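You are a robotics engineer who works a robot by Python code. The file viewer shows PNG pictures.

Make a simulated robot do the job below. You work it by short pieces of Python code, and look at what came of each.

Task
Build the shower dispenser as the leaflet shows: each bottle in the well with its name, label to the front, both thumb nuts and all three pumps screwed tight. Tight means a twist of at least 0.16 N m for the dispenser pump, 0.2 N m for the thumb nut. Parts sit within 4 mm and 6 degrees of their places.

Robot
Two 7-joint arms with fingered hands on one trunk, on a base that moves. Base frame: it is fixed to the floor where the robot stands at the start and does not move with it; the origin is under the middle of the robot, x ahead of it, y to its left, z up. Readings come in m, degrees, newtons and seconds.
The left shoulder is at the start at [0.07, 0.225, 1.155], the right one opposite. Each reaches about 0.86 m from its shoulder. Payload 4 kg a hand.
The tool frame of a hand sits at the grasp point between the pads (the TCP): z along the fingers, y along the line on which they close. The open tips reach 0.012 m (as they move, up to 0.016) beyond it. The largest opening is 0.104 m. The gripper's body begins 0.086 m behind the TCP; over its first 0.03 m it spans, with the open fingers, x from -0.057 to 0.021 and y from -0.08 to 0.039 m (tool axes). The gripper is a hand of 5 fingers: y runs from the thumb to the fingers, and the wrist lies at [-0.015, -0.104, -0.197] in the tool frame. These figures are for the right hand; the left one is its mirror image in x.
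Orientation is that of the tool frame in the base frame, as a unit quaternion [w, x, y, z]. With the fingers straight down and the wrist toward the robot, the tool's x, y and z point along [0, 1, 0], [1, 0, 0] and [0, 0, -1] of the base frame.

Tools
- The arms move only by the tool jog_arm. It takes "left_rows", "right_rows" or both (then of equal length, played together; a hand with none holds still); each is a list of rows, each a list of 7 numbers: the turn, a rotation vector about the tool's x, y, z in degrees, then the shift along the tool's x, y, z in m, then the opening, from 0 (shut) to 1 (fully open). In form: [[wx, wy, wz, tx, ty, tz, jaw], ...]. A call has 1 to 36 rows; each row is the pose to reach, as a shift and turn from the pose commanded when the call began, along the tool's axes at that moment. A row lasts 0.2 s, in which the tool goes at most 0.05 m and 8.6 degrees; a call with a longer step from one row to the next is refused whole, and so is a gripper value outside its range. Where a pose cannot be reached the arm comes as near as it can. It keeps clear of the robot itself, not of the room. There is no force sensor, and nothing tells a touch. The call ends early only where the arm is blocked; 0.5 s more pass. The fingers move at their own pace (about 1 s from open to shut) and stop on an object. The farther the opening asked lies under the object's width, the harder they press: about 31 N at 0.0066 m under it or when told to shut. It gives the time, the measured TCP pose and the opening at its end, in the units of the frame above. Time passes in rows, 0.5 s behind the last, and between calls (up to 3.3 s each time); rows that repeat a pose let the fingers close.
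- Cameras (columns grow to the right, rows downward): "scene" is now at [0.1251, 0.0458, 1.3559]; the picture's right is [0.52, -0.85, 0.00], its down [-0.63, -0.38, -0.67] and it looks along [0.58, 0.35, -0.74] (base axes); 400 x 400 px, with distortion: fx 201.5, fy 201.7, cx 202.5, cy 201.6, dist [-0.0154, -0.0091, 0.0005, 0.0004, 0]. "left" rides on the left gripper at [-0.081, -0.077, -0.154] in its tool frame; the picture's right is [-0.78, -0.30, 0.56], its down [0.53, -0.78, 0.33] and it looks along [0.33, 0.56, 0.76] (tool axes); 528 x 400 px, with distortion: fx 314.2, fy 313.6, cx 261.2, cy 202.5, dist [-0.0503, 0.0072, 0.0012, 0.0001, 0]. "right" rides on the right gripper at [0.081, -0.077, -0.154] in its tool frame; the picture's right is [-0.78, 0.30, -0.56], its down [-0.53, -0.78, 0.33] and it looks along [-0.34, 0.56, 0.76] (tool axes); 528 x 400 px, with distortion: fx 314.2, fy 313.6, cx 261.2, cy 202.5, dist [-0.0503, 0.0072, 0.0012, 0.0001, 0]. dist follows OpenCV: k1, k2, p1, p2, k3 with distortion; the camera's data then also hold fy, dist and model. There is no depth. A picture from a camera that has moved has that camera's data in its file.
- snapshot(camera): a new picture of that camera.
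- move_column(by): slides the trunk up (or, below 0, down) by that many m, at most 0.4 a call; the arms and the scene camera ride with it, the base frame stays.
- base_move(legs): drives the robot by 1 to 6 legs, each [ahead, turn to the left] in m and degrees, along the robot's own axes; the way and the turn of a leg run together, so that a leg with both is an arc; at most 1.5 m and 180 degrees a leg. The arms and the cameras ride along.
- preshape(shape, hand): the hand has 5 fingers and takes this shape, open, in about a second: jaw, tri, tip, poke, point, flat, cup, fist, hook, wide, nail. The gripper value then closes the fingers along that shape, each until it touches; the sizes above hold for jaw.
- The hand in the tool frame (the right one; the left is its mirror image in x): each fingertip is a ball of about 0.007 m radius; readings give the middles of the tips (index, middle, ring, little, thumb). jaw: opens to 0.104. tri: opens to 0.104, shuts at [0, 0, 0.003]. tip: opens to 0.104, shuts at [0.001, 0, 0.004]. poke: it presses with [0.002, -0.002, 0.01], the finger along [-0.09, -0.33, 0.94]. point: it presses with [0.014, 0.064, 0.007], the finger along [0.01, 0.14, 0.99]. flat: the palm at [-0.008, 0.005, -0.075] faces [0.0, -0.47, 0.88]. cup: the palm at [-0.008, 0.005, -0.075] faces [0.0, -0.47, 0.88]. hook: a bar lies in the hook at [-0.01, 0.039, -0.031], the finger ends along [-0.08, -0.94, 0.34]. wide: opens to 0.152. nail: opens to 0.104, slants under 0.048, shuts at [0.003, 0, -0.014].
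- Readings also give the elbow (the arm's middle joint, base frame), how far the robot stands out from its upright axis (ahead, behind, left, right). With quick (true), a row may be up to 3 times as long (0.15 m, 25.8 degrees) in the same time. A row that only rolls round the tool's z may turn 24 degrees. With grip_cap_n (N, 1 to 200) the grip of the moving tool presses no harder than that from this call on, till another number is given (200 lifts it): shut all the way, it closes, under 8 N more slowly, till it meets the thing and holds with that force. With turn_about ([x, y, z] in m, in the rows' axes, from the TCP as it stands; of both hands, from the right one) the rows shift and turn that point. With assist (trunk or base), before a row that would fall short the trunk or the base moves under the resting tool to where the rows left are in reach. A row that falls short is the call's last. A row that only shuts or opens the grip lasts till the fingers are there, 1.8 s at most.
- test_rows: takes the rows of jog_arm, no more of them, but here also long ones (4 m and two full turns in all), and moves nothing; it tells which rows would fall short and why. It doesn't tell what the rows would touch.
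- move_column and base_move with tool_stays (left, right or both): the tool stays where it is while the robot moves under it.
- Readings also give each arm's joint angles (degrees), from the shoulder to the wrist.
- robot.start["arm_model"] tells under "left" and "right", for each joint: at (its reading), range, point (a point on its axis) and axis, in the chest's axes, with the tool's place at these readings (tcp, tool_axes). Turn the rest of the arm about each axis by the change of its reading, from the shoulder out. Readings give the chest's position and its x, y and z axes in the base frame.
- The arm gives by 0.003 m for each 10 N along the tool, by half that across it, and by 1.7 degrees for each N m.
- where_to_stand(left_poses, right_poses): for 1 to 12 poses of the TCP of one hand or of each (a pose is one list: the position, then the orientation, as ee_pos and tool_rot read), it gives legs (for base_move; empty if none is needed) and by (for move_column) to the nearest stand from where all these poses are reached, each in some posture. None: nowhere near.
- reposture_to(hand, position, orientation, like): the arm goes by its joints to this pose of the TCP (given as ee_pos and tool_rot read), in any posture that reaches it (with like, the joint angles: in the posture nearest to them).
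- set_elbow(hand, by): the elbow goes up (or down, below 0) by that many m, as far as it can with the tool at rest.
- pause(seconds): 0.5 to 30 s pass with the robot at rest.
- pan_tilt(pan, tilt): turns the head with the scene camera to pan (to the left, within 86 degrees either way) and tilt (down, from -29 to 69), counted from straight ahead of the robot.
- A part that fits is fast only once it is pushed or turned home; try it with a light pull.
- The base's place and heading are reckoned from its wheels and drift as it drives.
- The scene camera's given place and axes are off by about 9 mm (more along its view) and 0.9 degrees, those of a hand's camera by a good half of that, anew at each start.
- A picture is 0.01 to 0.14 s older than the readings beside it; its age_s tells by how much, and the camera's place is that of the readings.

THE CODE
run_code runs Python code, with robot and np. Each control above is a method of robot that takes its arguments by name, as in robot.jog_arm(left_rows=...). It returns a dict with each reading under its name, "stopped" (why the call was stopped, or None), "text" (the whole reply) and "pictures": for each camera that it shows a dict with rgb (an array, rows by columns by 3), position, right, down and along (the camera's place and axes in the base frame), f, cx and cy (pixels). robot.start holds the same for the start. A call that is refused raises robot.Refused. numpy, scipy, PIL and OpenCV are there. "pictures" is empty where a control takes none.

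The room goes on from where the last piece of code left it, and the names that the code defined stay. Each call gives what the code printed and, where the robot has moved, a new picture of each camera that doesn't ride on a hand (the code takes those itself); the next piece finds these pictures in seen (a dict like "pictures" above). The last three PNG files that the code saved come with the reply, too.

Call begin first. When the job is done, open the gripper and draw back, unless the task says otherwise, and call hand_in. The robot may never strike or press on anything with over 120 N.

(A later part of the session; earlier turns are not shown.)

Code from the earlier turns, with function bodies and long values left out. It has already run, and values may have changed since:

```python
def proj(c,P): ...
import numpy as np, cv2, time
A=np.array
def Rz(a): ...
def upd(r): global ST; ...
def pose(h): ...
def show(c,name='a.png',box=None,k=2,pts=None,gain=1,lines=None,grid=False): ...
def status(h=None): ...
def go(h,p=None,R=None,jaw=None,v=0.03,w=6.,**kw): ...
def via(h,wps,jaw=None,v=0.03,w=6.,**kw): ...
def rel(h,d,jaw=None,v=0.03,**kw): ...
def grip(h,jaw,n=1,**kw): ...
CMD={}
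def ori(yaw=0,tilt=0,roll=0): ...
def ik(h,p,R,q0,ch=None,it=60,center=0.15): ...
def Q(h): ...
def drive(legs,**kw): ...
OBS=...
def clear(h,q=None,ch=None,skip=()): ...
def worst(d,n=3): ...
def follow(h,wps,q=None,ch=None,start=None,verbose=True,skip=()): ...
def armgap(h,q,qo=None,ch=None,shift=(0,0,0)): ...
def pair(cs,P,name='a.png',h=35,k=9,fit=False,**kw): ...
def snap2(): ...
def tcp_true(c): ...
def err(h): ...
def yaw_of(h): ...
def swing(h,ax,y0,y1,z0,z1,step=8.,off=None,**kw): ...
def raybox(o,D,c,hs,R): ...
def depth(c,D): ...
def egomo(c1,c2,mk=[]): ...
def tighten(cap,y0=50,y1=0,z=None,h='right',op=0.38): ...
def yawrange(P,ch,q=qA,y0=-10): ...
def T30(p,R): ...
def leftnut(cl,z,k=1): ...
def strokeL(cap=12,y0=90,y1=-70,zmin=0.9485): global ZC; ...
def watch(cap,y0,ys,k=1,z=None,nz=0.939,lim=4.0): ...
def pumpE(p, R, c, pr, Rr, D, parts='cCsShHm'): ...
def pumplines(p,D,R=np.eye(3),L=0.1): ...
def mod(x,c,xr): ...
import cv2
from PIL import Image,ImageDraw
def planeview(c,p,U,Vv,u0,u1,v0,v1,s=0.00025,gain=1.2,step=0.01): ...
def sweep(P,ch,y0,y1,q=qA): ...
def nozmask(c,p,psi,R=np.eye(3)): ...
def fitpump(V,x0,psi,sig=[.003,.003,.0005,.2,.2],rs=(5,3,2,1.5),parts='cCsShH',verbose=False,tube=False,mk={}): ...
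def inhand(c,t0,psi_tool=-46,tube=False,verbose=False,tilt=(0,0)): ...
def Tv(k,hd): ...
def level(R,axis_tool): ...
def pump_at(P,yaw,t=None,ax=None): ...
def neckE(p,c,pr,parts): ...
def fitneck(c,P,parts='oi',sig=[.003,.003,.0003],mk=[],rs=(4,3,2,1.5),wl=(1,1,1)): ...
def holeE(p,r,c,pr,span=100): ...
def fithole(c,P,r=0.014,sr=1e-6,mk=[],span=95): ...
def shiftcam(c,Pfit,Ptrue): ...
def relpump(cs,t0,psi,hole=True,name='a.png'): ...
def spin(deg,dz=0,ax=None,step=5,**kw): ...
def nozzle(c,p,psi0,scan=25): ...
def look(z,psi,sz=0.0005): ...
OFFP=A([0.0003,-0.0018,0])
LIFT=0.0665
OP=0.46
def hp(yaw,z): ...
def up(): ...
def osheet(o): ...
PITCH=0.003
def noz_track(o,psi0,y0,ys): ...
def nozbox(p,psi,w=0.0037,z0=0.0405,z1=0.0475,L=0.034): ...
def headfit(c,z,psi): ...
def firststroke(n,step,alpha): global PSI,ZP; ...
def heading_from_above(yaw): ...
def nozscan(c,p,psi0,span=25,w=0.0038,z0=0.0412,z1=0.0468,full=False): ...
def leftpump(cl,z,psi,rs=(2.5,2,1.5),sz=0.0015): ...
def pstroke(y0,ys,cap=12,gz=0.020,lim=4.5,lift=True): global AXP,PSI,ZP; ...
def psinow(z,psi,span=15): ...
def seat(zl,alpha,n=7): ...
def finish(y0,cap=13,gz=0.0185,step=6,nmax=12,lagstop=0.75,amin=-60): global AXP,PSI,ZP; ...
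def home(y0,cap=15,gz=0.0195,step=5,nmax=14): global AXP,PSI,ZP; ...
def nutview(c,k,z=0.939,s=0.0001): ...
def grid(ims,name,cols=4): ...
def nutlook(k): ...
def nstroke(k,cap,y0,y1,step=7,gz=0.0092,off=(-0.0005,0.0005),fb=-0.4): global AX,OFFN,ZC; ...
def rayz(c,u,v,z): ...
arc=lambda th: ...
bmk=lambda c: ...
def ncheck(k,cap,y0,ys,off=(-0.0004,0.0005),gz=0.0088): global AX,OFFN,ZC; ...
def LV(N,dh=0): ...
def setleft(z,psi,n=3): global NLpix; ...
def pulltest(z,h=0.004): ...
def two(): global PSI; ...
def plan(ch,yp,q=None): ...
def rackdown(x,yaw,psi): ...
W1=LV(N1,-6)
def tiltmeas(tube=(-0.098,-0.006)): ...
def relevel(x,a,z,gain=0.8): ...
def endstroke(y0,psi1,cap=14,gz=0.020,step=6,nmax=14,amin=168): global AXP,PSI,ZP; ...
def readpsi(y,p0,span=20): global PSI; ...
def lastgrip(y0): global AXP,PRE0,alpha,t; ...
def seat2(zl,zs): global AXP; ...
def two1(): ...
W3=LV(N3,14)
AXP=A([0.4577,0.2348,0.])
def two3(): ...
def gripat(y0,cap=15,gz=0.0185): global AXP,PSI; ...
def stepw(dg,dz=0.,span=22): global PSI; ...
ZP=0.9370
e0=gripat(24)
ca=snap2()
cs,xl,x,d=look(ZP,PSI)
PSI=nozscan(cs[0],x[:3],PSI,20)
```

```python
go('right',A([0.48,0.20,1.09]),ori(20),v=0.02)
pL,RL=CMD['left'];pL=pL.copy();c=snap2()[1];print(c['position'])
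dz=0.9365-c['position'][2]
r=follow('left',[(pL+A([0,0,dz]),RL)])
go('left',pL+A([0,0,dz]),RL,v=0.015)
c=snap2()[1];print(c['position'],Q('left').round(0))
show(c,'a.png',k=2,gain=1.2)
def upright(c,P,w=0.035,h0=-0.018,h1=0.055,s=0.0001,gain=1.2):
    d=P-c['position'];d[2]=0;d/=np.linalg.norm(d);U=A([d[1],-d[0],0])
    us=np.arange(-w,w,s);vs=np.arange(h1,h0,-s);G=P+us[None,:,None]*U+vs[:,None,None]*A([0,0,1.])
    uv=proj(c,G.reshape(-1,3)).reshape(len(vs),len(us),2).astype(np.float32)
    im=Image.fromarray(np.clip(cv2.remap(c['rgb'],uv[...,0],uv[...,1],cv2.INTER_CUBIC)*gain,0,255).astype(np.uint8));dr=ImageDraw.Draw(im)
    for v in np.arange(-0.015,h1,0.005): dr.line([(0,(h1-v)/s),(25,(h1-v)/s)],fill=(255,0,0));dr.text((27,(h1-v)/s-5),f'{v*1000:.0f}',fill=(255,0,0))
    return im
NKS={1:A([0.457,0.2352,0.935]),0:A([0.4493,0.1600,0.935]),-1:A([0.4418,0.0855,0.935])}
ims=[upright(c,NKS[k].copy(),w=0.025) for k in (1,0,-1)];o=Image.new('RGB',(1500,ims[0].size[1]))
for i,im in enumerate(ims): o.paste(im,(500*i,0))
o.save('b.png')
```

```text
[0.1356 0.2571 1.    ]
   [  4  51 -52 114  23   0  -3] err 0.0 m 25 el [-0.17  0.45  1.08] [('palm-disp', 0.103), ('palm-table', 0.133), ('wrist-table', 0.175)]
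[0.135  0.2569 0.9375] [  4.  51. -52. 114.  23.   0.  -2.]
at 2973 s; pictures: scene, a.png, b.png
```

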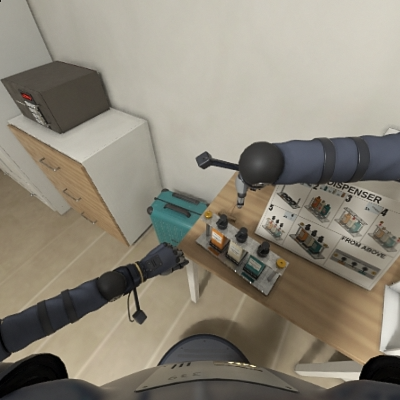

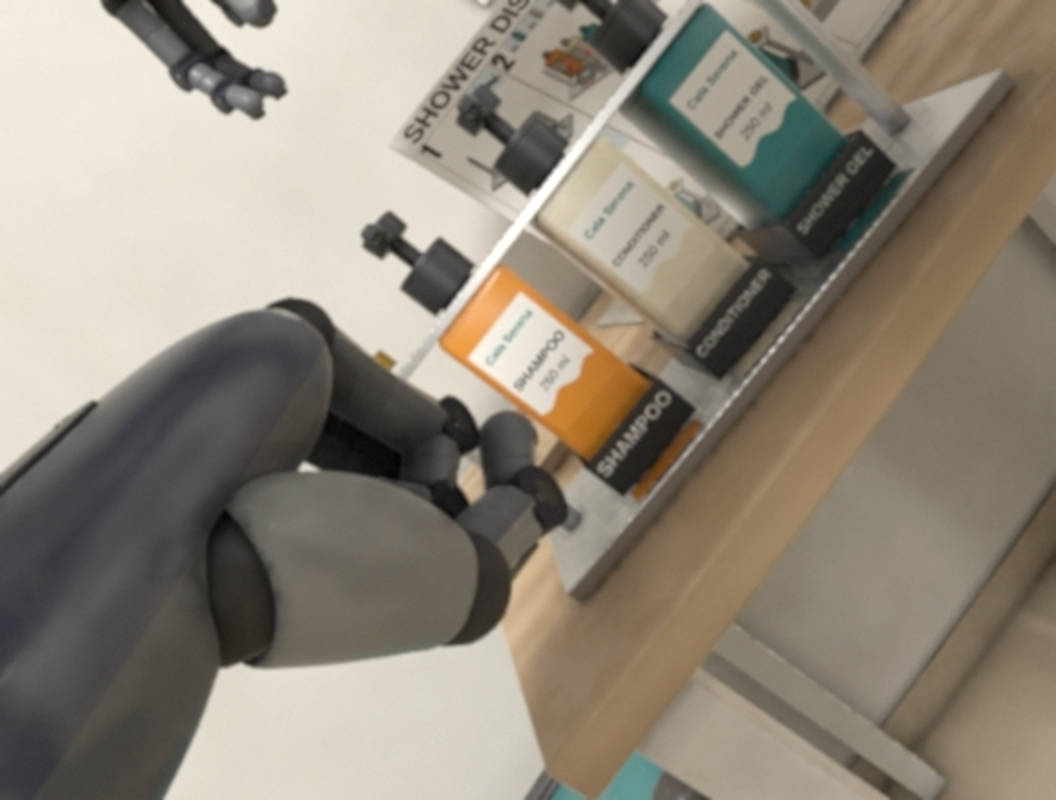

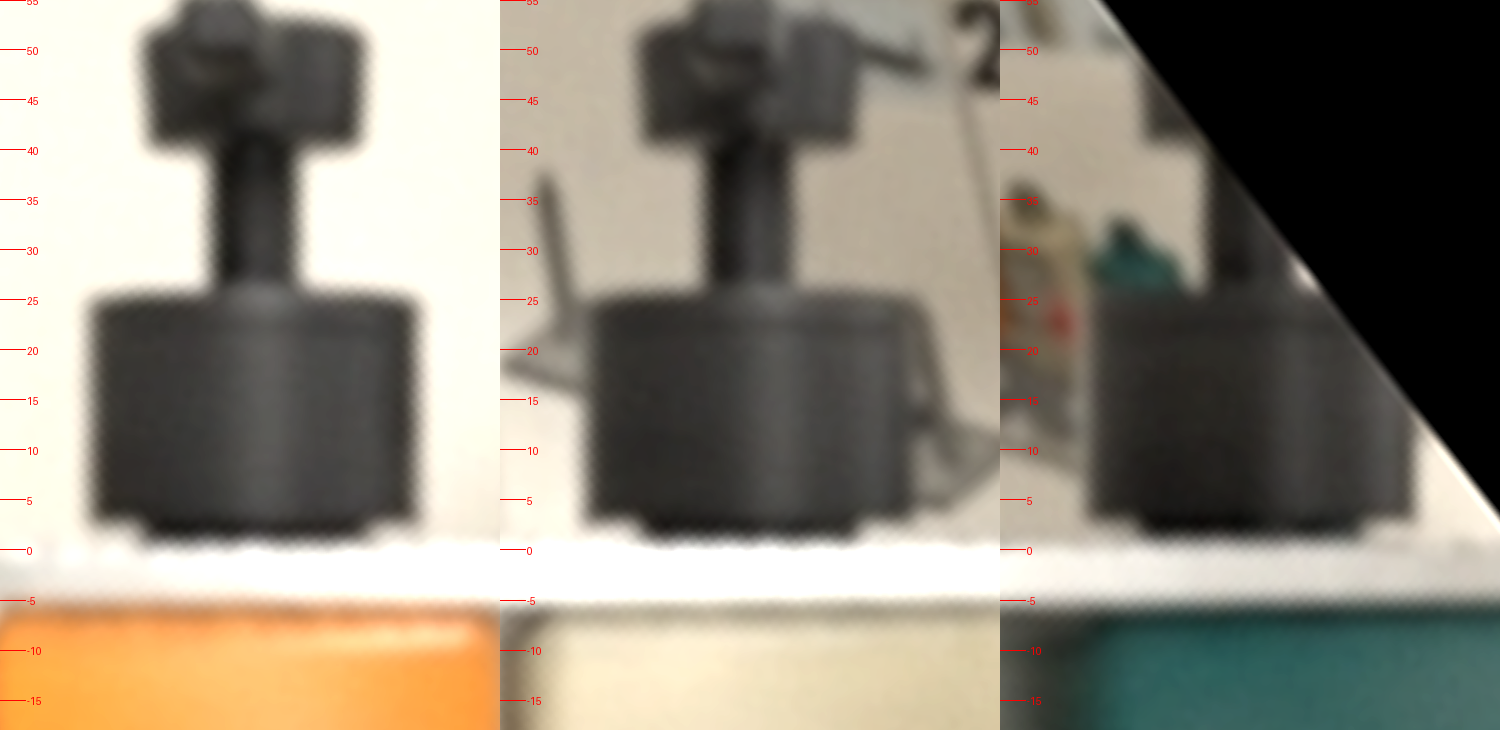

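```python
go('left',pL,RL,v=0.02);go('left',*W3[1],v=0.03);print(Q('left').round(0));go('left',*W3[0],v=0.03);print(Q('left').round(0))
drive([[0,-19.9]]);status()
LC,LS,LR=OBS['leaf'];LC=A(LC)
P6=LC+LR@A([0.015,-0.075,0]);print(P6)
def camview(p,R,P):
    cp=p+R@A([0.081,-0.077,-0.154]);d=R.T@(P-cp);r,dn,al=A([-0.78,0.30,-0.56]),A([-0.53,-0.78,0.33]),A([-0.34,0.56,0.76])
    return round(261+314*(d@r)/(d@al)),round(202+314*(d@dn)/(d@al)),round(np.linalg.norm(d),3)
res=[]
for yw in (-70,-55,-40,-25,-10):
  for tl in (0,15,30):
    for X in (0.53,0.55,0.57):
      for Y in (-0.16,-0.13,-0.10,-0.07):
        for Z in (0.87,0.90,0.93):
            p,R=A([X,Y,Z]),ori(yw,tl);u,v,dd=camview(p,R,P6)
            tips=[p+R@A(k) for k in ((0.009,0.035,0.012),(-0.02,0.035,0.012),(0,-0.035,0.012),(0.02,0.07,-0.05),(-0.05,0.06,-0.05))]
            gap=min(-(k-LC)@LR[:,2] for k in tips)
            if 70<u<185 and 70<v<330 and gap>0.04: res.append((dd,yw,tl,X,Y,Z,u,v,round(gap,3)))
res.sort();print(*res[:10],sep='\n')
```

```text
[ 61.  68. -84. 125.  88. -22. -38.]
[ 75.  66. -77. 109. 106. -60. -46.]
chest [0.0162 0.0009 1.2968] heading 14.25
left p [0.4291 0.3367 1.069 ] z [ 0.083  0.033 -0.996] y [ 0.408 -0.913  0.003] w 0.0959 q [77.1, 66.3, -79.5, 108.7, 106.4, -59.2, -45.8] elb [0.099 0.558 1.267]
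right p [0.5187 0.0326 1.0899] z [-0.004  0.001 -1.   ] y [ 1.     0.003 -0.004] w 0.0474 q [96.3, 33.1, -98.7, 121.0, -124.3, 91.0, -76.5] elb [ 0.457 -0.287  1.326]
t 2979.1 chest [0.0162 0.0009 1.2968]
[ 0.6224 -0.0465  0.8711]
(np.float64(0.151), -70, 30, 0.55, -0.1, 0.87, 108, 203, np.float64(0.05))
(np.float64(0.156), -70, 15, 0.55, -0.1, 0.87, 102, 212, np.float64(0.045))
(np.float64(0.158), -70, 30, 0.53, -0.1, 0.87, 73, 171, np.float64(0.067))
(np.float64(0.161), -70, 0, 0.55, -0.1, 0.87, 98, 218, np.float64(0.041))
(np.float64(0.167), -70, 30, 0.57, -0.1, 0.9, 111, 274, np.float64(0.048))
(np.float64(0.17), -55, 30, 0.55, -0.1, 0.87, 120, 175, np.float64(0.043))
(np.float64(0.171), -70, 30, 0.55, -0.1, 0.9, 79, 246, np.float64(0.065))
(np.float64(0.173), -70, 15, 0.55, -0.07, 0.87, 149, 185, np.float64(0.044))
(np.float64(0.174), -70, 30, 0.55, -0.07, 0.87, 148, 185, np.float64(0.049))
(np.float64(0.176), -70, 0, 0.53, -0.07, 0.87, 123, 154, np.float64(0.057))
at 2979 s; pictures: scene
```

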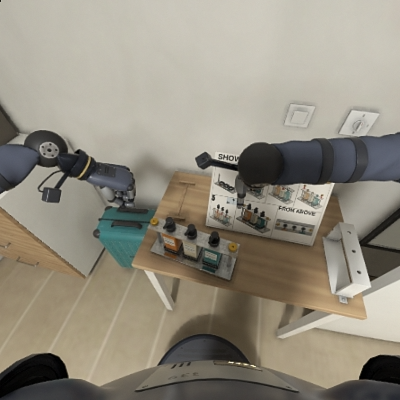

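```python
def camuv(p,R,P):
    cp=p+R@A([0.081,-0.077,-0.154]);d=R.T@(P-cp);r,dn,al=A([-0.78,0.30,-0.56]),A([-0.53,-0.78,0.33]),A([-0.34,0.56,0.76])
    return A([261+314*(d@r)/(d@al),202+314*(d@dn)/(d@al)])
res=[]
for yw in (-70,-55,-40,-25):
  for tl in (0,15,30):
   for ro in (-20,0,20):
    for X in (0.53,0.55,0.57):
      for Y in (-0.16,-0.13,-0.10,-0.07):
        for Z in (0.87,0.90):
            p,R=A([X,Y,Z]),ori(yw,tl,ro);uv=[camuv(p,R,P6+LR@A([a,b,0])) for a in(-0.05,0.05) for b in(-0.05,0.04)];uv=A(uv)
            s=np.linalg.norm(camuv(p,R,P6+LR@A([0,0.001,0]))-camuv(p,R,P6))
            tips=[p+R@A(k) for k in ((0.009,0.035,0.012),(-0.02,0.035,0.012),(0,-0.035,0.012),(0.02,0.07,-0.05),(-0.05,0.06,-0.05))]
            gap=min(-(k-LC)@LR[:,2] for k in tips)
            if uv[:,0].min()>5 and uv[:,0].max()<240 and uv[:,1].min()>5 and uv[:,1].max()<395 and gap>0.045: res.append((round(s,2),yw,tl,ro,X,Y,Z,round(gap,3)))
res.sort(reverse=True);n=0
for r in res[:60]:
    p,R=A(r[4:7]),ori(*r[1:4]);q,e,m,el=ik('right',p,R,Q('right'));w=worst(clear('right',q),2)
    if e<0.001 and m>8 and w[0][1]>0.035: print(r,q.round(0),round(m),w);n+=1
    if n>7: break
```

```text
(np.float64(1.67), -40, 0, 0, 0.53, -0.1, 0.87, np.float64(0.047)) [  77.   37. -118.  108. -139.   89.  -38.] 25 [('palm-disp', 0.049), ('wrist-disp', 0.053)]
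(np.float64(1.51), -40, 15, 0, 0.55, -0.1, 0.9, np.float64(0.048)) [  85.   26. -130.  107. -138.   97.  -28.] 17 [('palm-disp', 0.04), ('wrist-disp', 0.042)]
(np.float64(1.46), -25, 0, 0, 0.53, -0.13, 0.9, np.float64(0.06)) [  74.   50. -111.  118. -150.   85.  -57.] 14 [('palm-leaf', 0.071), ('cam-disp', 0.076)]
(np.float64(1.43), -25, 15, 0, 0.55, -0.1, 0.9, np.float64(0.045)) [  83.   33. -129.  113. -153.   93.  -38.] 11 [('cam-disp', 0.044), ('palm-disp', 0.05)]
(np.float64(1.4), -40, 0, 0, 0.53, -0.1, 0.9, np.float64(0.062)) [  81.   38. -118.  112. -136.   90.  -39.] 25 [('palm-disp', 0.059), ('wrist-disp', 0.069)]
(np.float64(1.39), -25, 15, 0, 0.53, -0.1, 0.9, np.float64(0.063)) [  84.   32. -131.  116. -153.   95.  -35.] 11 [('cam-disp', 0.043), ('palm-disp', 0.048)]
at 2979 s; pictures: none, as the robot has not moved
```

```python
w=[(A([0.53,-0.11,1.07]),ori(-35)),(A([0.535,-0.115,0.885]),ori(-35))];r=follow('right',w)
via('right',w,v=0.025)
V6=[snap2()[0]]
for d in ([0.002,0.004,0.001],[-0.003,0.003,-0.002],[0.001,-0.005,-0.003]):
    rel('right',d,v=0.005);V6.append(snap2()[0])
show(V6[0],'r.png',k=2,gain=1.3)
im=planeview(V6[0],P6,-LR[:,0],-LR[:,1],-0.075,0.075,-0.07,0.07,s=0.000125,gain=1.3,step=1);im.save('a.png')
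```

```text
[ 104   47 -112  126 -118   98  -52] err 0.0 m 17 el [ 0.42 -0.36  1.35] [('upper-door', 0.108), ('fore-door', 0.12), ('palm-strut', 0.156)]
   [  80   41 -119  112 -141   86  -44] err 0.0 m 20 el [ 0.44 -0.33  1.24] [('palm-leaf', 0.061), ('palm-disp', 0.07), ('cam-disp', 0.07)]
at 2985 s; pictures: scene, r.png, a.png
```

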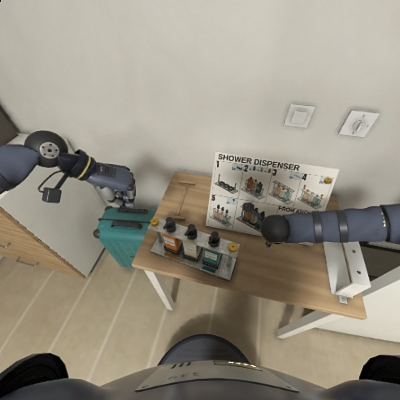

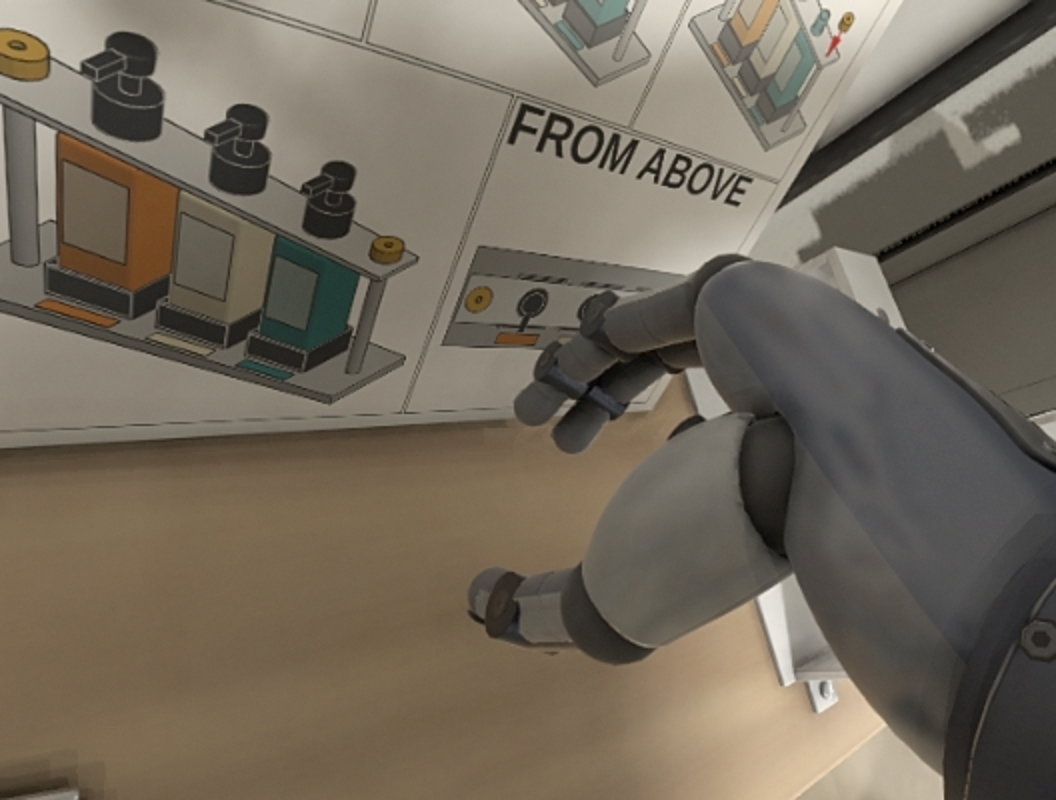

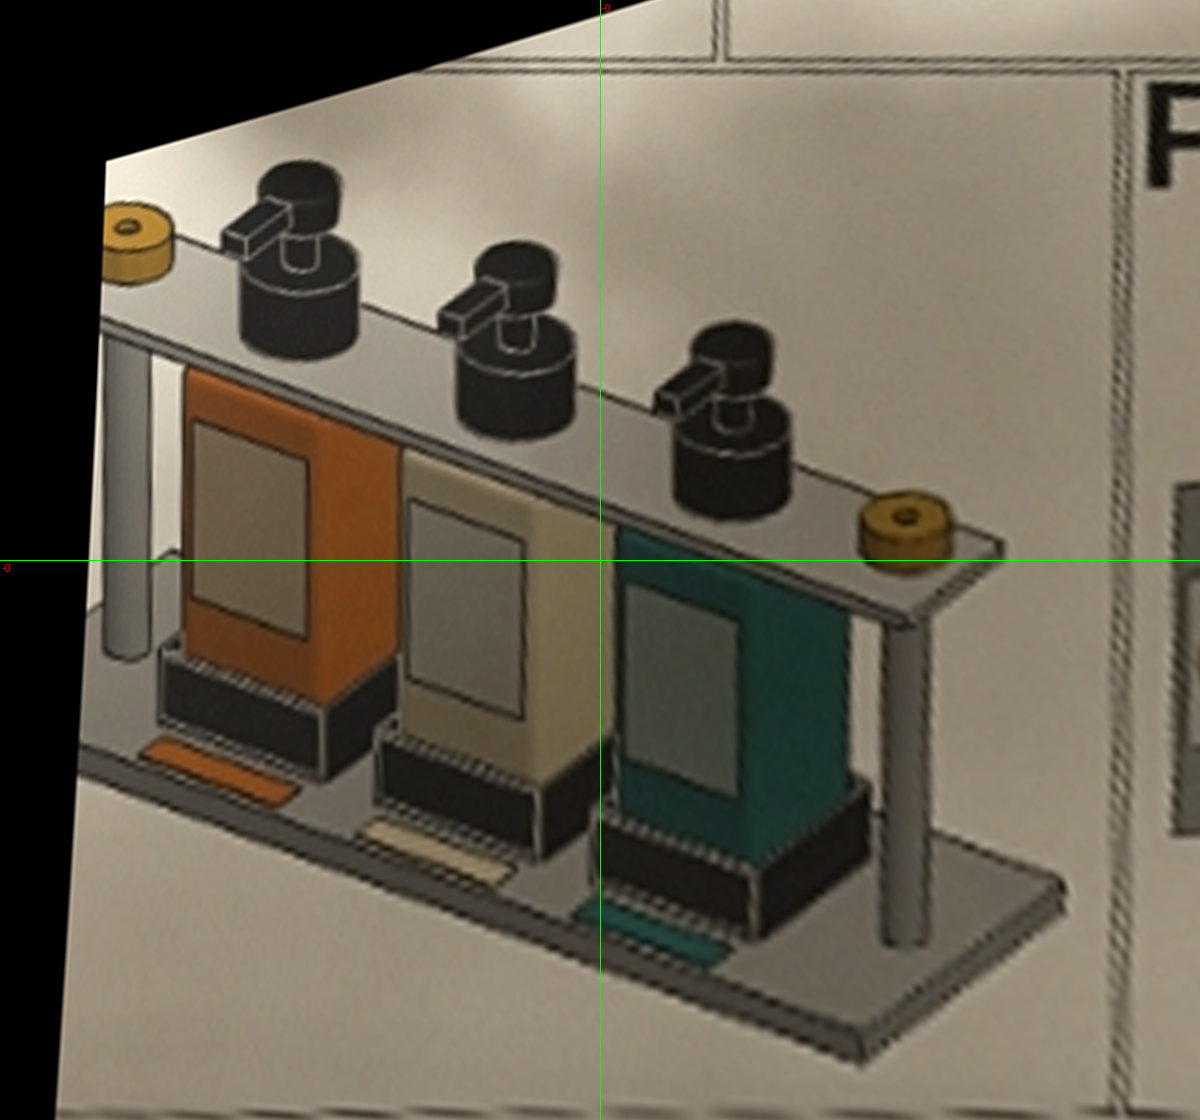

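```python
def rect(c,s=0.000125):
    us=np.arange(-0.075,0.075,s);vs=np.arange(-0.07,0.07,s);G=P6-us[None,:,None]*LR[:,0]-vs[:,None,None]*LR[:,1]
    uv=proj(c,G.reshape(-1,3)).reshape(len(vs),len(us),2).astype(np.float32);return cv2.remap(c['rgb'].astype(np.float32),uv[...,0],uv[...,1],cv2.INTER_CUBIC)
I0=rect(V6[0]);acc=[I0];g0=cv2.cvtColor(I0,cv2.COLOR_RGB2GRAY);M=np.zeros(g0.shape,np.uint8);M[200:1080,190:1100]=1
for c in V6[1:]:
    I=rect(c);H=np.eye(3,dtype=np.float32)
    for b in (13,5): _,H=cv2.findTransformECC(g0,cv2.cvtColor(I,cv2.COLOR_RGB2GRAY),H,cv2.MOTION_HOMOGRAPHY,(3,100,1e-6),M,b)
    acc.append(cv2.warpPerspective(I,H,g0.shape[::-1],flags=cv2.INTER_CUBIC+cv2.WARP_INVERSE_MAP))
IM=np.mean(acc,0);gm=cv2.cvtColor(IM.astype(np.float32),cv2.COLOR_RGB2GRAY)
def crop(box,k,name,lines=[]):
    im=Image.fromarray(np.clip(IM[box[1]:box[3],box[0]:box[2]]*1.6,0,255).astype(np.uint8)).resize(((box[2]-box[0])*k,(box[3]-box[1])*k),Image.BICUBIC);d=ImageDraw.Draw(im)
    for l,col in lines: d.line([tuple((p-box[:2]+0.5)*k) for p in l],fill=col)
    im.save(name)
def ridge(x,y0,y1,sg=1):
    p=gm[y0:y1,x-2:x+3].mean(1)*sg;i=int(np.argmin(p[1:-1]))+1;return round(y0+i+0.5*(p[i-1]-p[i+1])/(p[i-1]-2*p[i]+p[i+1]),1)
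for x in (200,400,620,830,975): print(x,'back',ridge(x,int(236+(x-177)*.37)-8,int(236+(x-177)*.37)+9))
for x in (170,300,400,516,620,733,830): print(x,'front',(gm[int(316+(x-101)*.368)-10:int(316+(x-101)*.368)+24:2,x]).round().astype(int),int(316+(x-101)*.368)-10)
crop(A([420,220,1020,640]),2,'a.png')
```

```text
200 back 244.8
400 back 319.0
620 back 400.9
830 back 479.5
975 back 532.9
170 front [135 136 141 138 107  66  45  51  74  93  93  76  48  47  76 122 160] 331
300 front [120 123 123 118  99  65  39  45  68  81  81  70  53  41  42  55  71] 379
400 front [113 115 117 114  93  61  37  40  58  72  76  67  52  39  35  36  38] 416
516 front [100 102 105 104  92  70  46  36  43  58  68  64  53  42  41  55  76] 458
620 front [91 92 95 96 88 68 44 31 36 50 60 60 51 38 26 20 21] 496
733 front [83 85 89 88 77 61 43 35 37 44 51 55 50 39 28 23 27] 538
830 front [82 85 87 84 77 63 48 37 36 41 49 53 48 36 27 22 24] 574
at 2985 s; pictures: a.png
```

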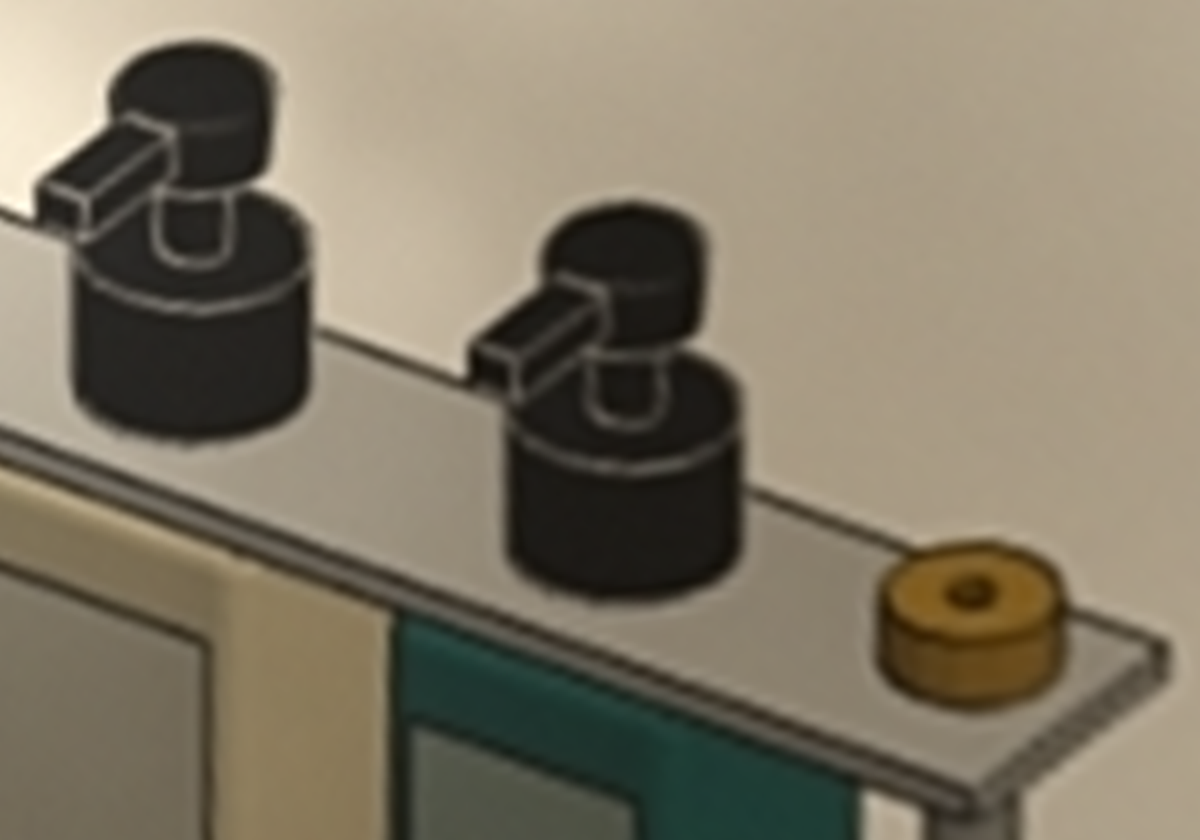

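```python
go('right',A([0.53,-0.11,1.06]),ori(-35),v=0.025)
for w in W1:
    go('left',*w,v=0.03);print(Q('left').round(0),err('left')[0].round(1))
NK=A([0.4423,0.0853,0.9548]);AXP=A([0.4432,0.0838,0.]);ZP=0.9368;PSI=161.5
go('right',*hp(35,1.06),v=0.03);go('right',*hp(35,ZP+LIFT),v=0.015)
cl=snap2()[1];NLpix=proj(cl,A([NK]))[0]+[-1.3,-1.2];cl=setleft(0.9368,PSI,n=4)
cs,xl,x,d=look(ZP,PSI);print(xl,x,d,nozscan(cs[0],x[:3],PSI,15))
pair(cs,NK+[0,0,0.008],'a.png',h=46,k=7,gain=1.4,fit=True);
```

```text
[ 74.  79. -78. 120. 108. -58. -48.] [0.3 0.1 0.8]
[ 58.  80. -86. 134.  92. -18. -46.] [-0.7 -1.4  0.1]
[-16.  61. -35. 131.  19.  -2.   0.] [-0.1 -0.5 -0.3]
[ 0.4442  0.0851  0.934   0.1536 -0.0006] [262.9244 172.7265]
[ 0.4433  0.0842  0.9368  0.038  -0.0098] [262.7787 172.6313]
[0.4433 0.0842 0.9366 0.0116 0.0018] [262.8439 172.6746]
[ 0.4434  0.0841  0.9366  0.0138 -0.0002] [262.8524 172.6685]
[0.4424 0.0846 0.9368 0.0793 0.038 ] [0.4411 0.0873 0.9375 0.0404 0.0602] [0.4412 0.0846 0.9376] 162.0
at 2996 s; pictures: scene, a.png
```

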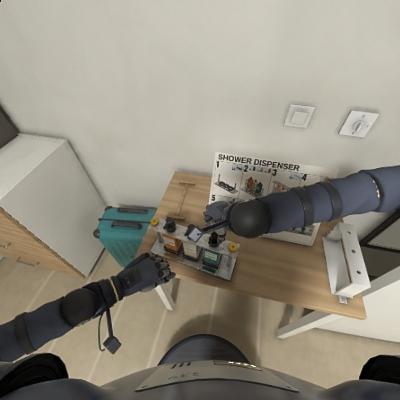

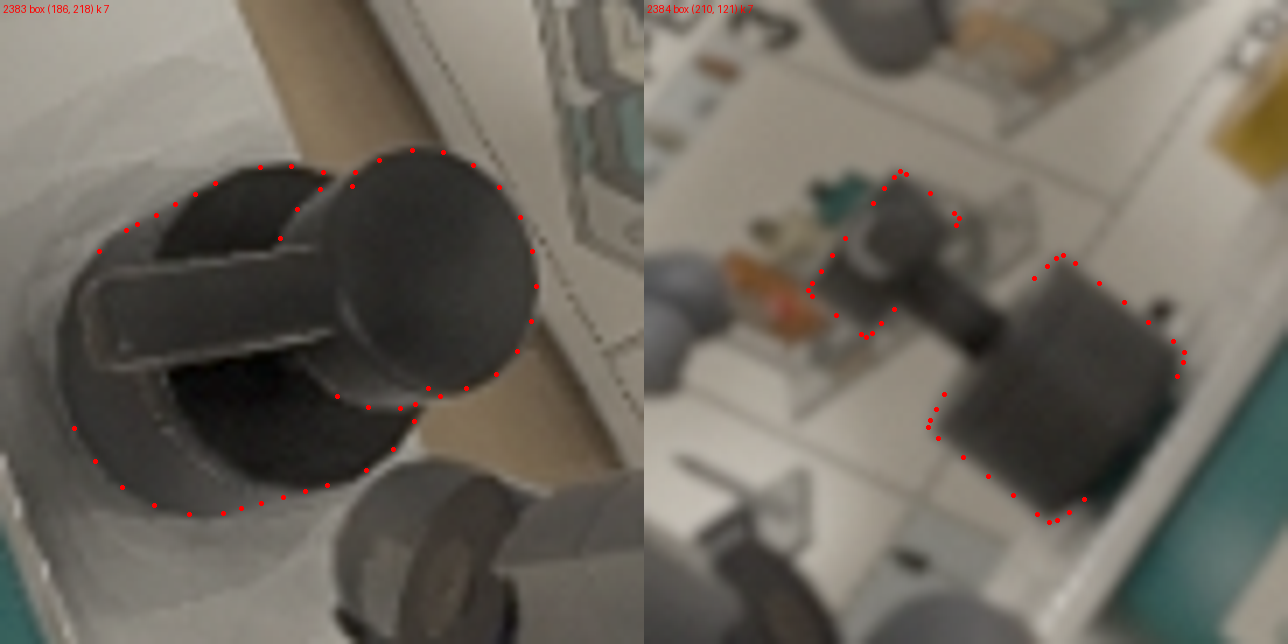

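```python
AXP=A([0.4422,0.0843,0.]);PSI=162.
def reaim(y0,ymax,cap=15):
    global PSI
    e0=gripat(y0,cap=cap)
    while yaw_of('right')<ymax-3:
        e,T=stepw(min(6.5,ymax-yaw_of('right')))
        if np.linalg.norm((e[0]-e0[0])[:2])>4.8: break
    print(' tighten');als=[]
    for i in range(16):
        e,T=stepw(-6,dz=-0.0005 if i<2 else 0,span=16)
        al=(yaw_of('right')+90-PSI+180)%360-180;als.append(al)
        if np.linalg.norm((e[0]-e0[0])[:2])>4.8 or al<-57 or (i>2 and al<np.median(als[:4])-21): break
    robot.pause(seconds=0.5);ca=snap2();grip('right',OP);cs,xl,x,d=look(ZP,PSI);PSI=nozscan(cs[0],x[:3],PSI,20)
    print(f'  open z {xl[2]:.4f} springback',egomo(ca[0],cs[0])[0],'yawerr',err('right')[1][2].round(2),'psi',PSI)
    up();readpsi(yaw_of('right'),PSI,15)
reaim(43,80)
```

```text
psi 160.0 z 0.9366 in tool [ 0.3 -2.  18.8] err [ 1.7  0.1 -2.3] [ 0.12 -0.19 -0.1 ]
  yaw 49.5 psi 163.55 alpha -24 z 0.9376 err [ 1.7  1.2 -0.8] yawerr -0.04 [[8.8, 17.6], [-9.2, 15.3], [0.8, -22.6]]
  yaw 56.0 psi 164.60000000000002 alpha -19 z 0.9375 err [ 1.9  1.1 -0.9] yawerr -0.7 [[8.8, 17.6], [-8.5, 13.3], [2.7, -22.4]]
  yaw 62.5 psi 170.65000000000003 alpha -18 z 0.9373 err [ 1.7  1.2 -0.7] yawerr -0.78 [[8.8, 17.6], [-8.5, 13.3], [2.7, -22.4]]
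  yaw 69.0 psi 197.20000000000005 alpha -38 z 0.9376 err [ 0.1  1.7 -0.5] yawerr 0.23 [[9.9, 17.1], [-8.4, 16.4], [-3.7, -22.1]]
  yaw 75.5 psi 195.75000000000006 alpha -30 z 0.9378 err [ 0.6  1.9 -0.5] yawerr -0.32 [[9.9, 17.1], [-8.4, 16.4], [-2.0, -23.6]]
  yaw 80.0 psi 195.40000000000006 alpha -25 z 0.9375 err [ 1.6  0.3 -0.1] yawerr -0.26 [[8.5, 18.4], [-10.2, 14.9], [1.2, -23.6]]
 tighten
  yaw 74.0 psi 193.20000000000007 alpha -29 z 0.9371 err [ 1.3 -0.5 -0.4] yawerr 0.05 [[9.1, 16.6], [-7.9, 14.4], [-1.1, -23.1]]
  yaw 68.0 psi 193.00000000000009 alpha -35 z 0.9369 err [ 1.8 -0.7 -0.2] yawerr 0.25 [[9.1, 16.6], [-7.2, 16.0], [-2.1, -23.3]]
  yaw 62.0 psi 190.3000000000001 alpha -38 z 0.9367 err [0.6 0.6 0.4] yawerr 0.19 [[9.1, 16.6], [-7.2, 16.0], [-3.7, -22.6]]
  yaw 56.0 psi 186.6000000000001 alpha -41 z 0.9368 err [ 1.4  1.1 -0.8] yawerr 0.25 [[9.1, 16.6], [-7.2, 16.0], [-1.6, -21.5]]
  yaw 50.0 psi 166.40000000000012 alpha -26 z 0.9371 err [ 2.8 -1.   0.4] yawerr 0.19 [[9.4, 18.2], [-9.4, 13.7], [4.1, -21.8]]
  yaw 44.0 psi 162.70000000000013 alpha -29 z 0.9369 err [ 2.3 -0.5  0.5] yawerr 0.43 [[9.4, 18.2], [-9.2, 15.2], [1.4, -22.9]]
  yaw 38.0 psi 164.50000000000014 alpha -37 z 0.9367 err [1.6 0.1 0.4] yawerr 0.27 [[8.6, 16.8], [-7.8, 14.6], [-0.9, -22.0]]
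  yaw 32.0 psi 164.80000000000015 alpha -43 z 0.9368 err [ 1.   0.9 -0.2] yawerr 0.49 [[9.3, 15.9], [-8.4, 15.3], [-4.2, -22.1]]
  yaw 26.0 psi 165.60000000000016 alpha -50 z 0.9368 err [1.1 0.3 0.4] yawerr 0.63 [[9.3, 15.9], [-10.3, 15.4], [-4.5, -22.3]]
  yaw 20.0 psi 164.90000000000018 alpha -55 z 0.9370 err [ 2.6 -0.  -0.2] yawerr 0.78 [[9.3, 15.9], [-10.3, 15.4], [-4.8, -21.5]]
  yaw 14.0 psi 164.7000000000002 alpha -61 z 0.9369 err [ 2.2 -0.4 -0.3] yawerr 0.7 [[9.3, 17.1], [-9.9, 13.3], [-5.8, -20.9]]
  open z 0.9366 springback [-0.788  4.563  0.231  0.12   0.018 -0.172] yawerr 0.02 psi 165.2000000000002
read psi 166.2000000000002
at 3019 s; pictures: scene, c.png
```

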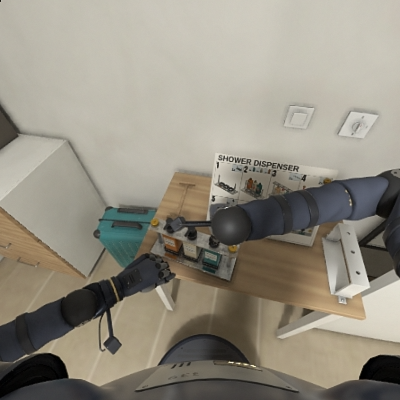

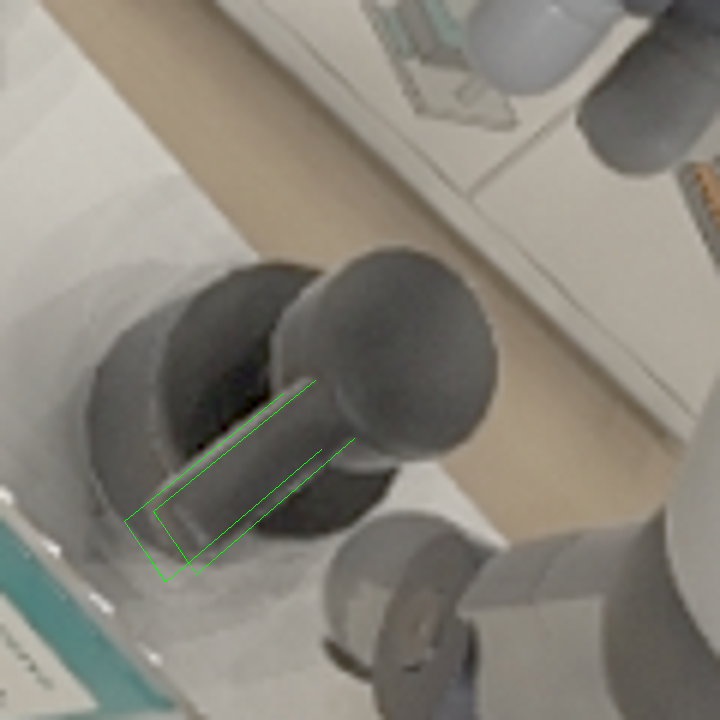

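```python
def aim(y0,ymax,target,cap=15):
    global PSI
    e0=gripat(y0,cap=cap)
    while yaw_of('right')<ymax-3:
        e,T=stepw(min(7,ymax-yaw_of('right')),span=26)
        if np.linalg.norm((e[0]-e0[0])[:2])>4.8: break
    print(' run in');dg=target-PSI-2
    spin(dg,PITCH*dg/360,step=4,tol=0.012);PSI=target
    cs=snap2();p=headfit(cs[0],ZP,PSI);PSI=nozscan(cs[0],p,PSI+5,25);print('  psi',PSI,'yaw',round(yaw_of('right'),1),err('right')[1].round(2),(A(ST['right_fingertips'])[4,:2]*1000).round(1))
    grip('right',OP);up();readpsi(yaw_of('right'),PSI,15)
aim(32,80,172)
```

```text
psi 166.2000000000002 z 0.9362 in tool [ 1.6 -2.6 18.2] err [ 2.2 -1.3 -0.7] [ 0.   -0.51 -0.2 ]
  yaw 39.0 psi 168.1000000000002 alpha -39 z 0.9366 err [ 1.9 -1.6 -0.8] yawerr -0.05 [[8.9, 17.9], [-9.2, 14.7], [1.7, -22.7]]
  yaw 46.0 psi 167.5000000000002 alpha -32 z 0.9368 err [ 2.6 -1.6 -0.8] yawerr -0.29 [[8.9, 17.9], [-9.3, 13.5], [3.9, -22.1]]
  yaw 53.0 psi 185.4000000000002 alpha -42 z 0.9366 err [ 2.4  1.2 -0.7] yawerr 0.02 [[8.6, 16.6], [-7.9, 16.4], [-1.5, -22.5]]
  yaw 60.0 psi 192.3000000000002 alpha -42 z 0.9368 err [ 2.4  1.2 -0.8] yawerr 0.01 [[8.6, 16.6], [-8.5, 16.3], [-1.5, -22.5]]
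  yaw 67.0 psi 198.20000000000022 alpha -41 z 0.9368 err [ 2.7  0.3 -0.7] yawerr -0.24 [[8.6, 16.6], [-8.5, 16.3], [-1.5, -22.5]]
  yaw 74.0 psi 197.10000000000022 alpha -33 z 0.9369 err [ 2.9  0.2 -0.6] yawerr 0.05 [[8.6, 16.6], [-8.1, 14.9], [-0.2, -24.0]]
  yaw 80.0 psi 208.8000000000002 alpha -39 z 0.9370 err [ 2.9 -0.1 -0.8] yawerr -0.0 [[8.6, 16.6], [-8.1, 14.9], [1.4, -23.1]]
 run in
  psi 172.5 yaw 41.2 [ 0.3  -0.49 -0.03] [ -0.6 -22.3]
read psi 172.5
at 3036 s; pictures: scene, c.png
```

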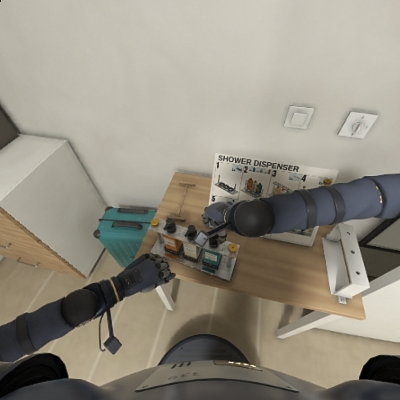

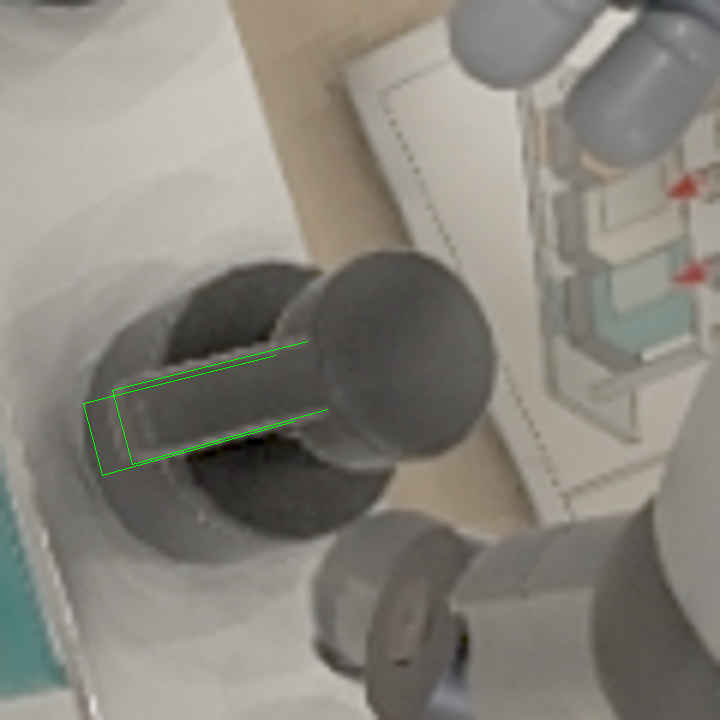

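```python
def twist(y0,lagmax=26,cap=15,step=5.2):
    global PSI
    e0=gripat(y0,cap=cap);p0=PSI;al0=y0+90-PSI
    for i in range(9):
        e,T=stepw(-step,span=22)
        lag=al0-(yaw_of('right')+90-PSI)
        if np.linalg.norm((e[0]-e0[0])[:2])>4.8 or lag>lagmax-2: break
    robot.pause(seconds=0.5);ca=snap2();ea=err('right')[1][2];grip('right',OP);cs,xl,x,d=look(ZP,PSI);PSI=nozscan(cs[0],x[:3],PSI,20)
    print(f'  open z {xl[2]:.4f} springback',egomo(ca[0],cs[0])[0],'yawerr',round(ea,2),'->',err('right')[1][2].round(2),'psi',p0,'->',PSI)
    up();readpsi(yaw_of('right'),PSI,15)
twist(58)
```

```text
psi 169.5 z 0.9362 in tool [-0.9 -1.7 20.8] err [ 0.5  2.1 -0.1] [-0.09 -0.07  0.06]
  yaw 52.8 psi 169.36 alpha -27 z 0.9367 err [ 1.7  1.8 -0.3] yawerr 0.11 [[9.1, 17.5], [-8.4, 17.4], [-1.2, -22.8]]
  yaw 47.6 psi 169.22000000000003 alpha -32 z 0.9368 err [ 1.7  1.9 -0.2] yawerr 0.34 [[9.2, 17.0], [-8.5, 17.4], [-2.1, -22.7]]
  yaw 42.4 psi 170.08000000000004 alpha -38 z 0.9372 err [ 1.5  1.5 -0.3] yawerr 0.39 [[10.2, 16.8], [-8.1, 17.2], [-3.5, -20.8]]
  yaw 37.2 psi 170.44000000000005 alpha -43 z 0.9372 err [ 1.6  2.  -0.9] yawerr 0.71 [[10.2, 16.8], [-8.1, 17.2], [-3.5, -20.8]]
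  yaw 32.0 psi 170.80000000000007 alpha -49 z 0.9369 err [ 2.4 -0.1 -0.6] yawerr 0.84 [[10.2, 16.8], [-8.1, 17.2], [-3.5, -20.8]]
  open z 0.9363 springback [ 0.158  0.647  1.195 -0.019  0.012 -0.645] yawerr 0.84 -> -0.09 psi 169.5 -> 170.80000000000007
read psi 170.30000000000007
at 3049 s; pictures: scene, c.png
```

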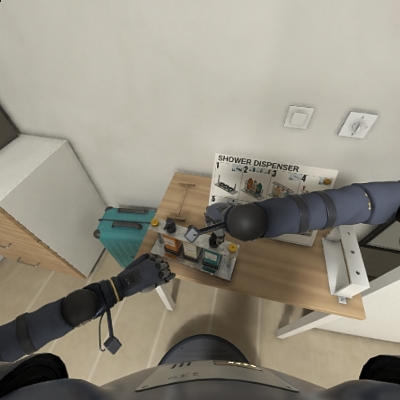

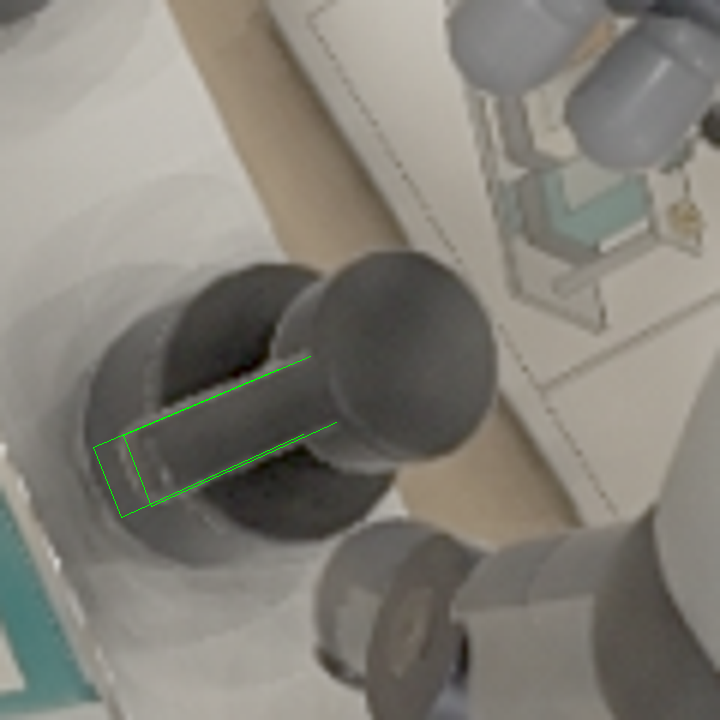

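```python
go('right',*hp(30,1.05),v=0.015)
NK=A([0.4485,0.160,0.9548]);AXP=A([0.4497,0.1588,0.]);ZP=0.9370;PSI=160.5
W0=LV(NK,-6);pv=W0[2][0]+Rz(-6)@A([0,0.018,0]);r=follow('left',[(pv,W0[2][1])])
go('left',pv,W0[2][1],v=0.02);print(Q('left').round(0))
go('right',*hp(27,1.05),v=0.02);go('right',*hp(27,ZP+LIFT),v=0.012)
cl=snap2()[1];NLpix=proj(cl,A([NK]))[0]+[-1.3,-1.2];cl=setleft(ZP,PSI,n=4)
cs,xl,x,d=look(ZP,PSI);print(xl,x,d,nozscan(cs[0],x[:3],PSI,15),armgap('right',Q('right')))
pair(cs,NK+[0,0,0.008],'a.png',h=46,k=7,gain=1.4,fit=True);
```

```text
[-13  73 -36 123  24  12   5] err 0.0 m 17 el [-0.06  0.54  1.19] [('palm-disp', 0.092), ('wrist-disp', 0.156), ('palm-table', 0.167)]
[-14.  73. -35. 124.  23.  13.   6.]
[0.4506 0.1606 0.935  0.1002 0.0164] [264.9221 173.3919]
[ 0.4491  0.1591  0.9373 -0.0802  0.0422] [264.584  173.2022]
[ 0.4492  0.159   0.9369 -0.1152  0.061 ] [264.5412 173.2168]
[ 0.449   0.159   0.9369 -0.0875  0.0407] [264.577  173.1963]
[ 0.4486  0.1593  0.937  -0.1714  0.1847] [0.4489 0.1615 0.9375 0.146  0.0749] [0.4463 0.1602 0.9387] 161.5 (0.11196479509135417, 'cam/palm')
at 3054 s; pictures: scene, a.png
```

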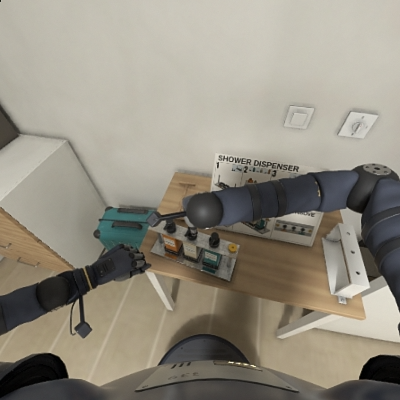

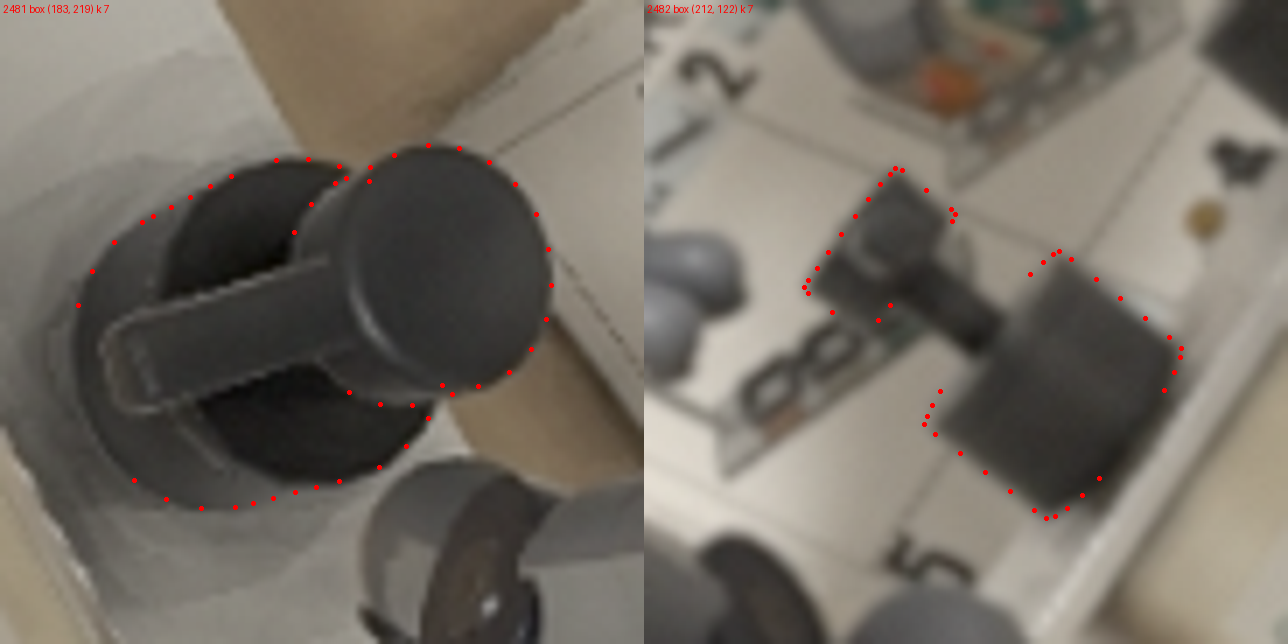

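```python
AXP=A([0.448,0.1595,0.]);PSI=161.
aim(27,82,174.5)
```

```text
psi 162.0 z 0.9367 in tool [-0.4 -0.7 18.6] err [ 1.6  0.5 -0.1] [-0.09  0.21 -0.14]
  yaw 34.0 psi 164.9 alpha -41 z 0.9371 err [0.9 1.7 0.4] yawerr -0.01 [[9.6, 16.9], [-8.7, 17.3], [0.8, -22.2]]
  yaw 41.0 psi 163.3 alpha -32 z 0.9374 err [1.3 1.3 0.3] yawerr -0.41 [[8.6, 18.4], [-8.6, 16.4], [2.9, -22.7]]
  yaw 48.0 psi 166.20000000000002 alpha -28 z 0.9373 err [1.5 1.  0.3] yawerr -0.4 [[7.7, 17.6], [-8.6, 16.4], [2.9, -22.7]]
  yaw 55.0 psi 193.10000000000002 alpha -48 z 0.9373 err [1.1 0.5 0.3] yawerr -0.06 [[8.5, 16.7], [-8.7, 18.3], [-4.7, -23.7]]
  yaw 62.0 psi 193.00000000000003 alpha -41 z 0.9375 err [ 3.2  0.  -0.2] yawerr -0.43 [[9.9, 17.5], [-8.9, 17.0], [-0.7, -22.5]]
  yaw 69.0 psi 191.90000000000003 alpha -33 z 0.9376 err [ 3.1 -0.  -0.3] yawerr -0.39 [[8.8, 18.2], [-8.5, 16.1], [1.9, -23.4]]
  yaw 76.0 psi 201.30000000000004 alpha -35 z 0.9375 err [2.5 0.2 0.8] yawerr -0.06 [[8.8, 18.2], [-7.9, 16.8], [1.1, -22.4]]
  yaw 82.0 psi 214.00000000000003 alpha -42 z 0.9377 err [1.9 0.4 0.5] yawerr -0.0 [[9.9, 16.9], [-9.5, 16.9], [-2.0, -22.4]]
 run in
  psi 182.5 yaw 40.5 [ 0.12 -0.2   0.42] [ -2.7 -21.6]
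read psi 181.5
at 3071 s; pictures: scene, c.png
```

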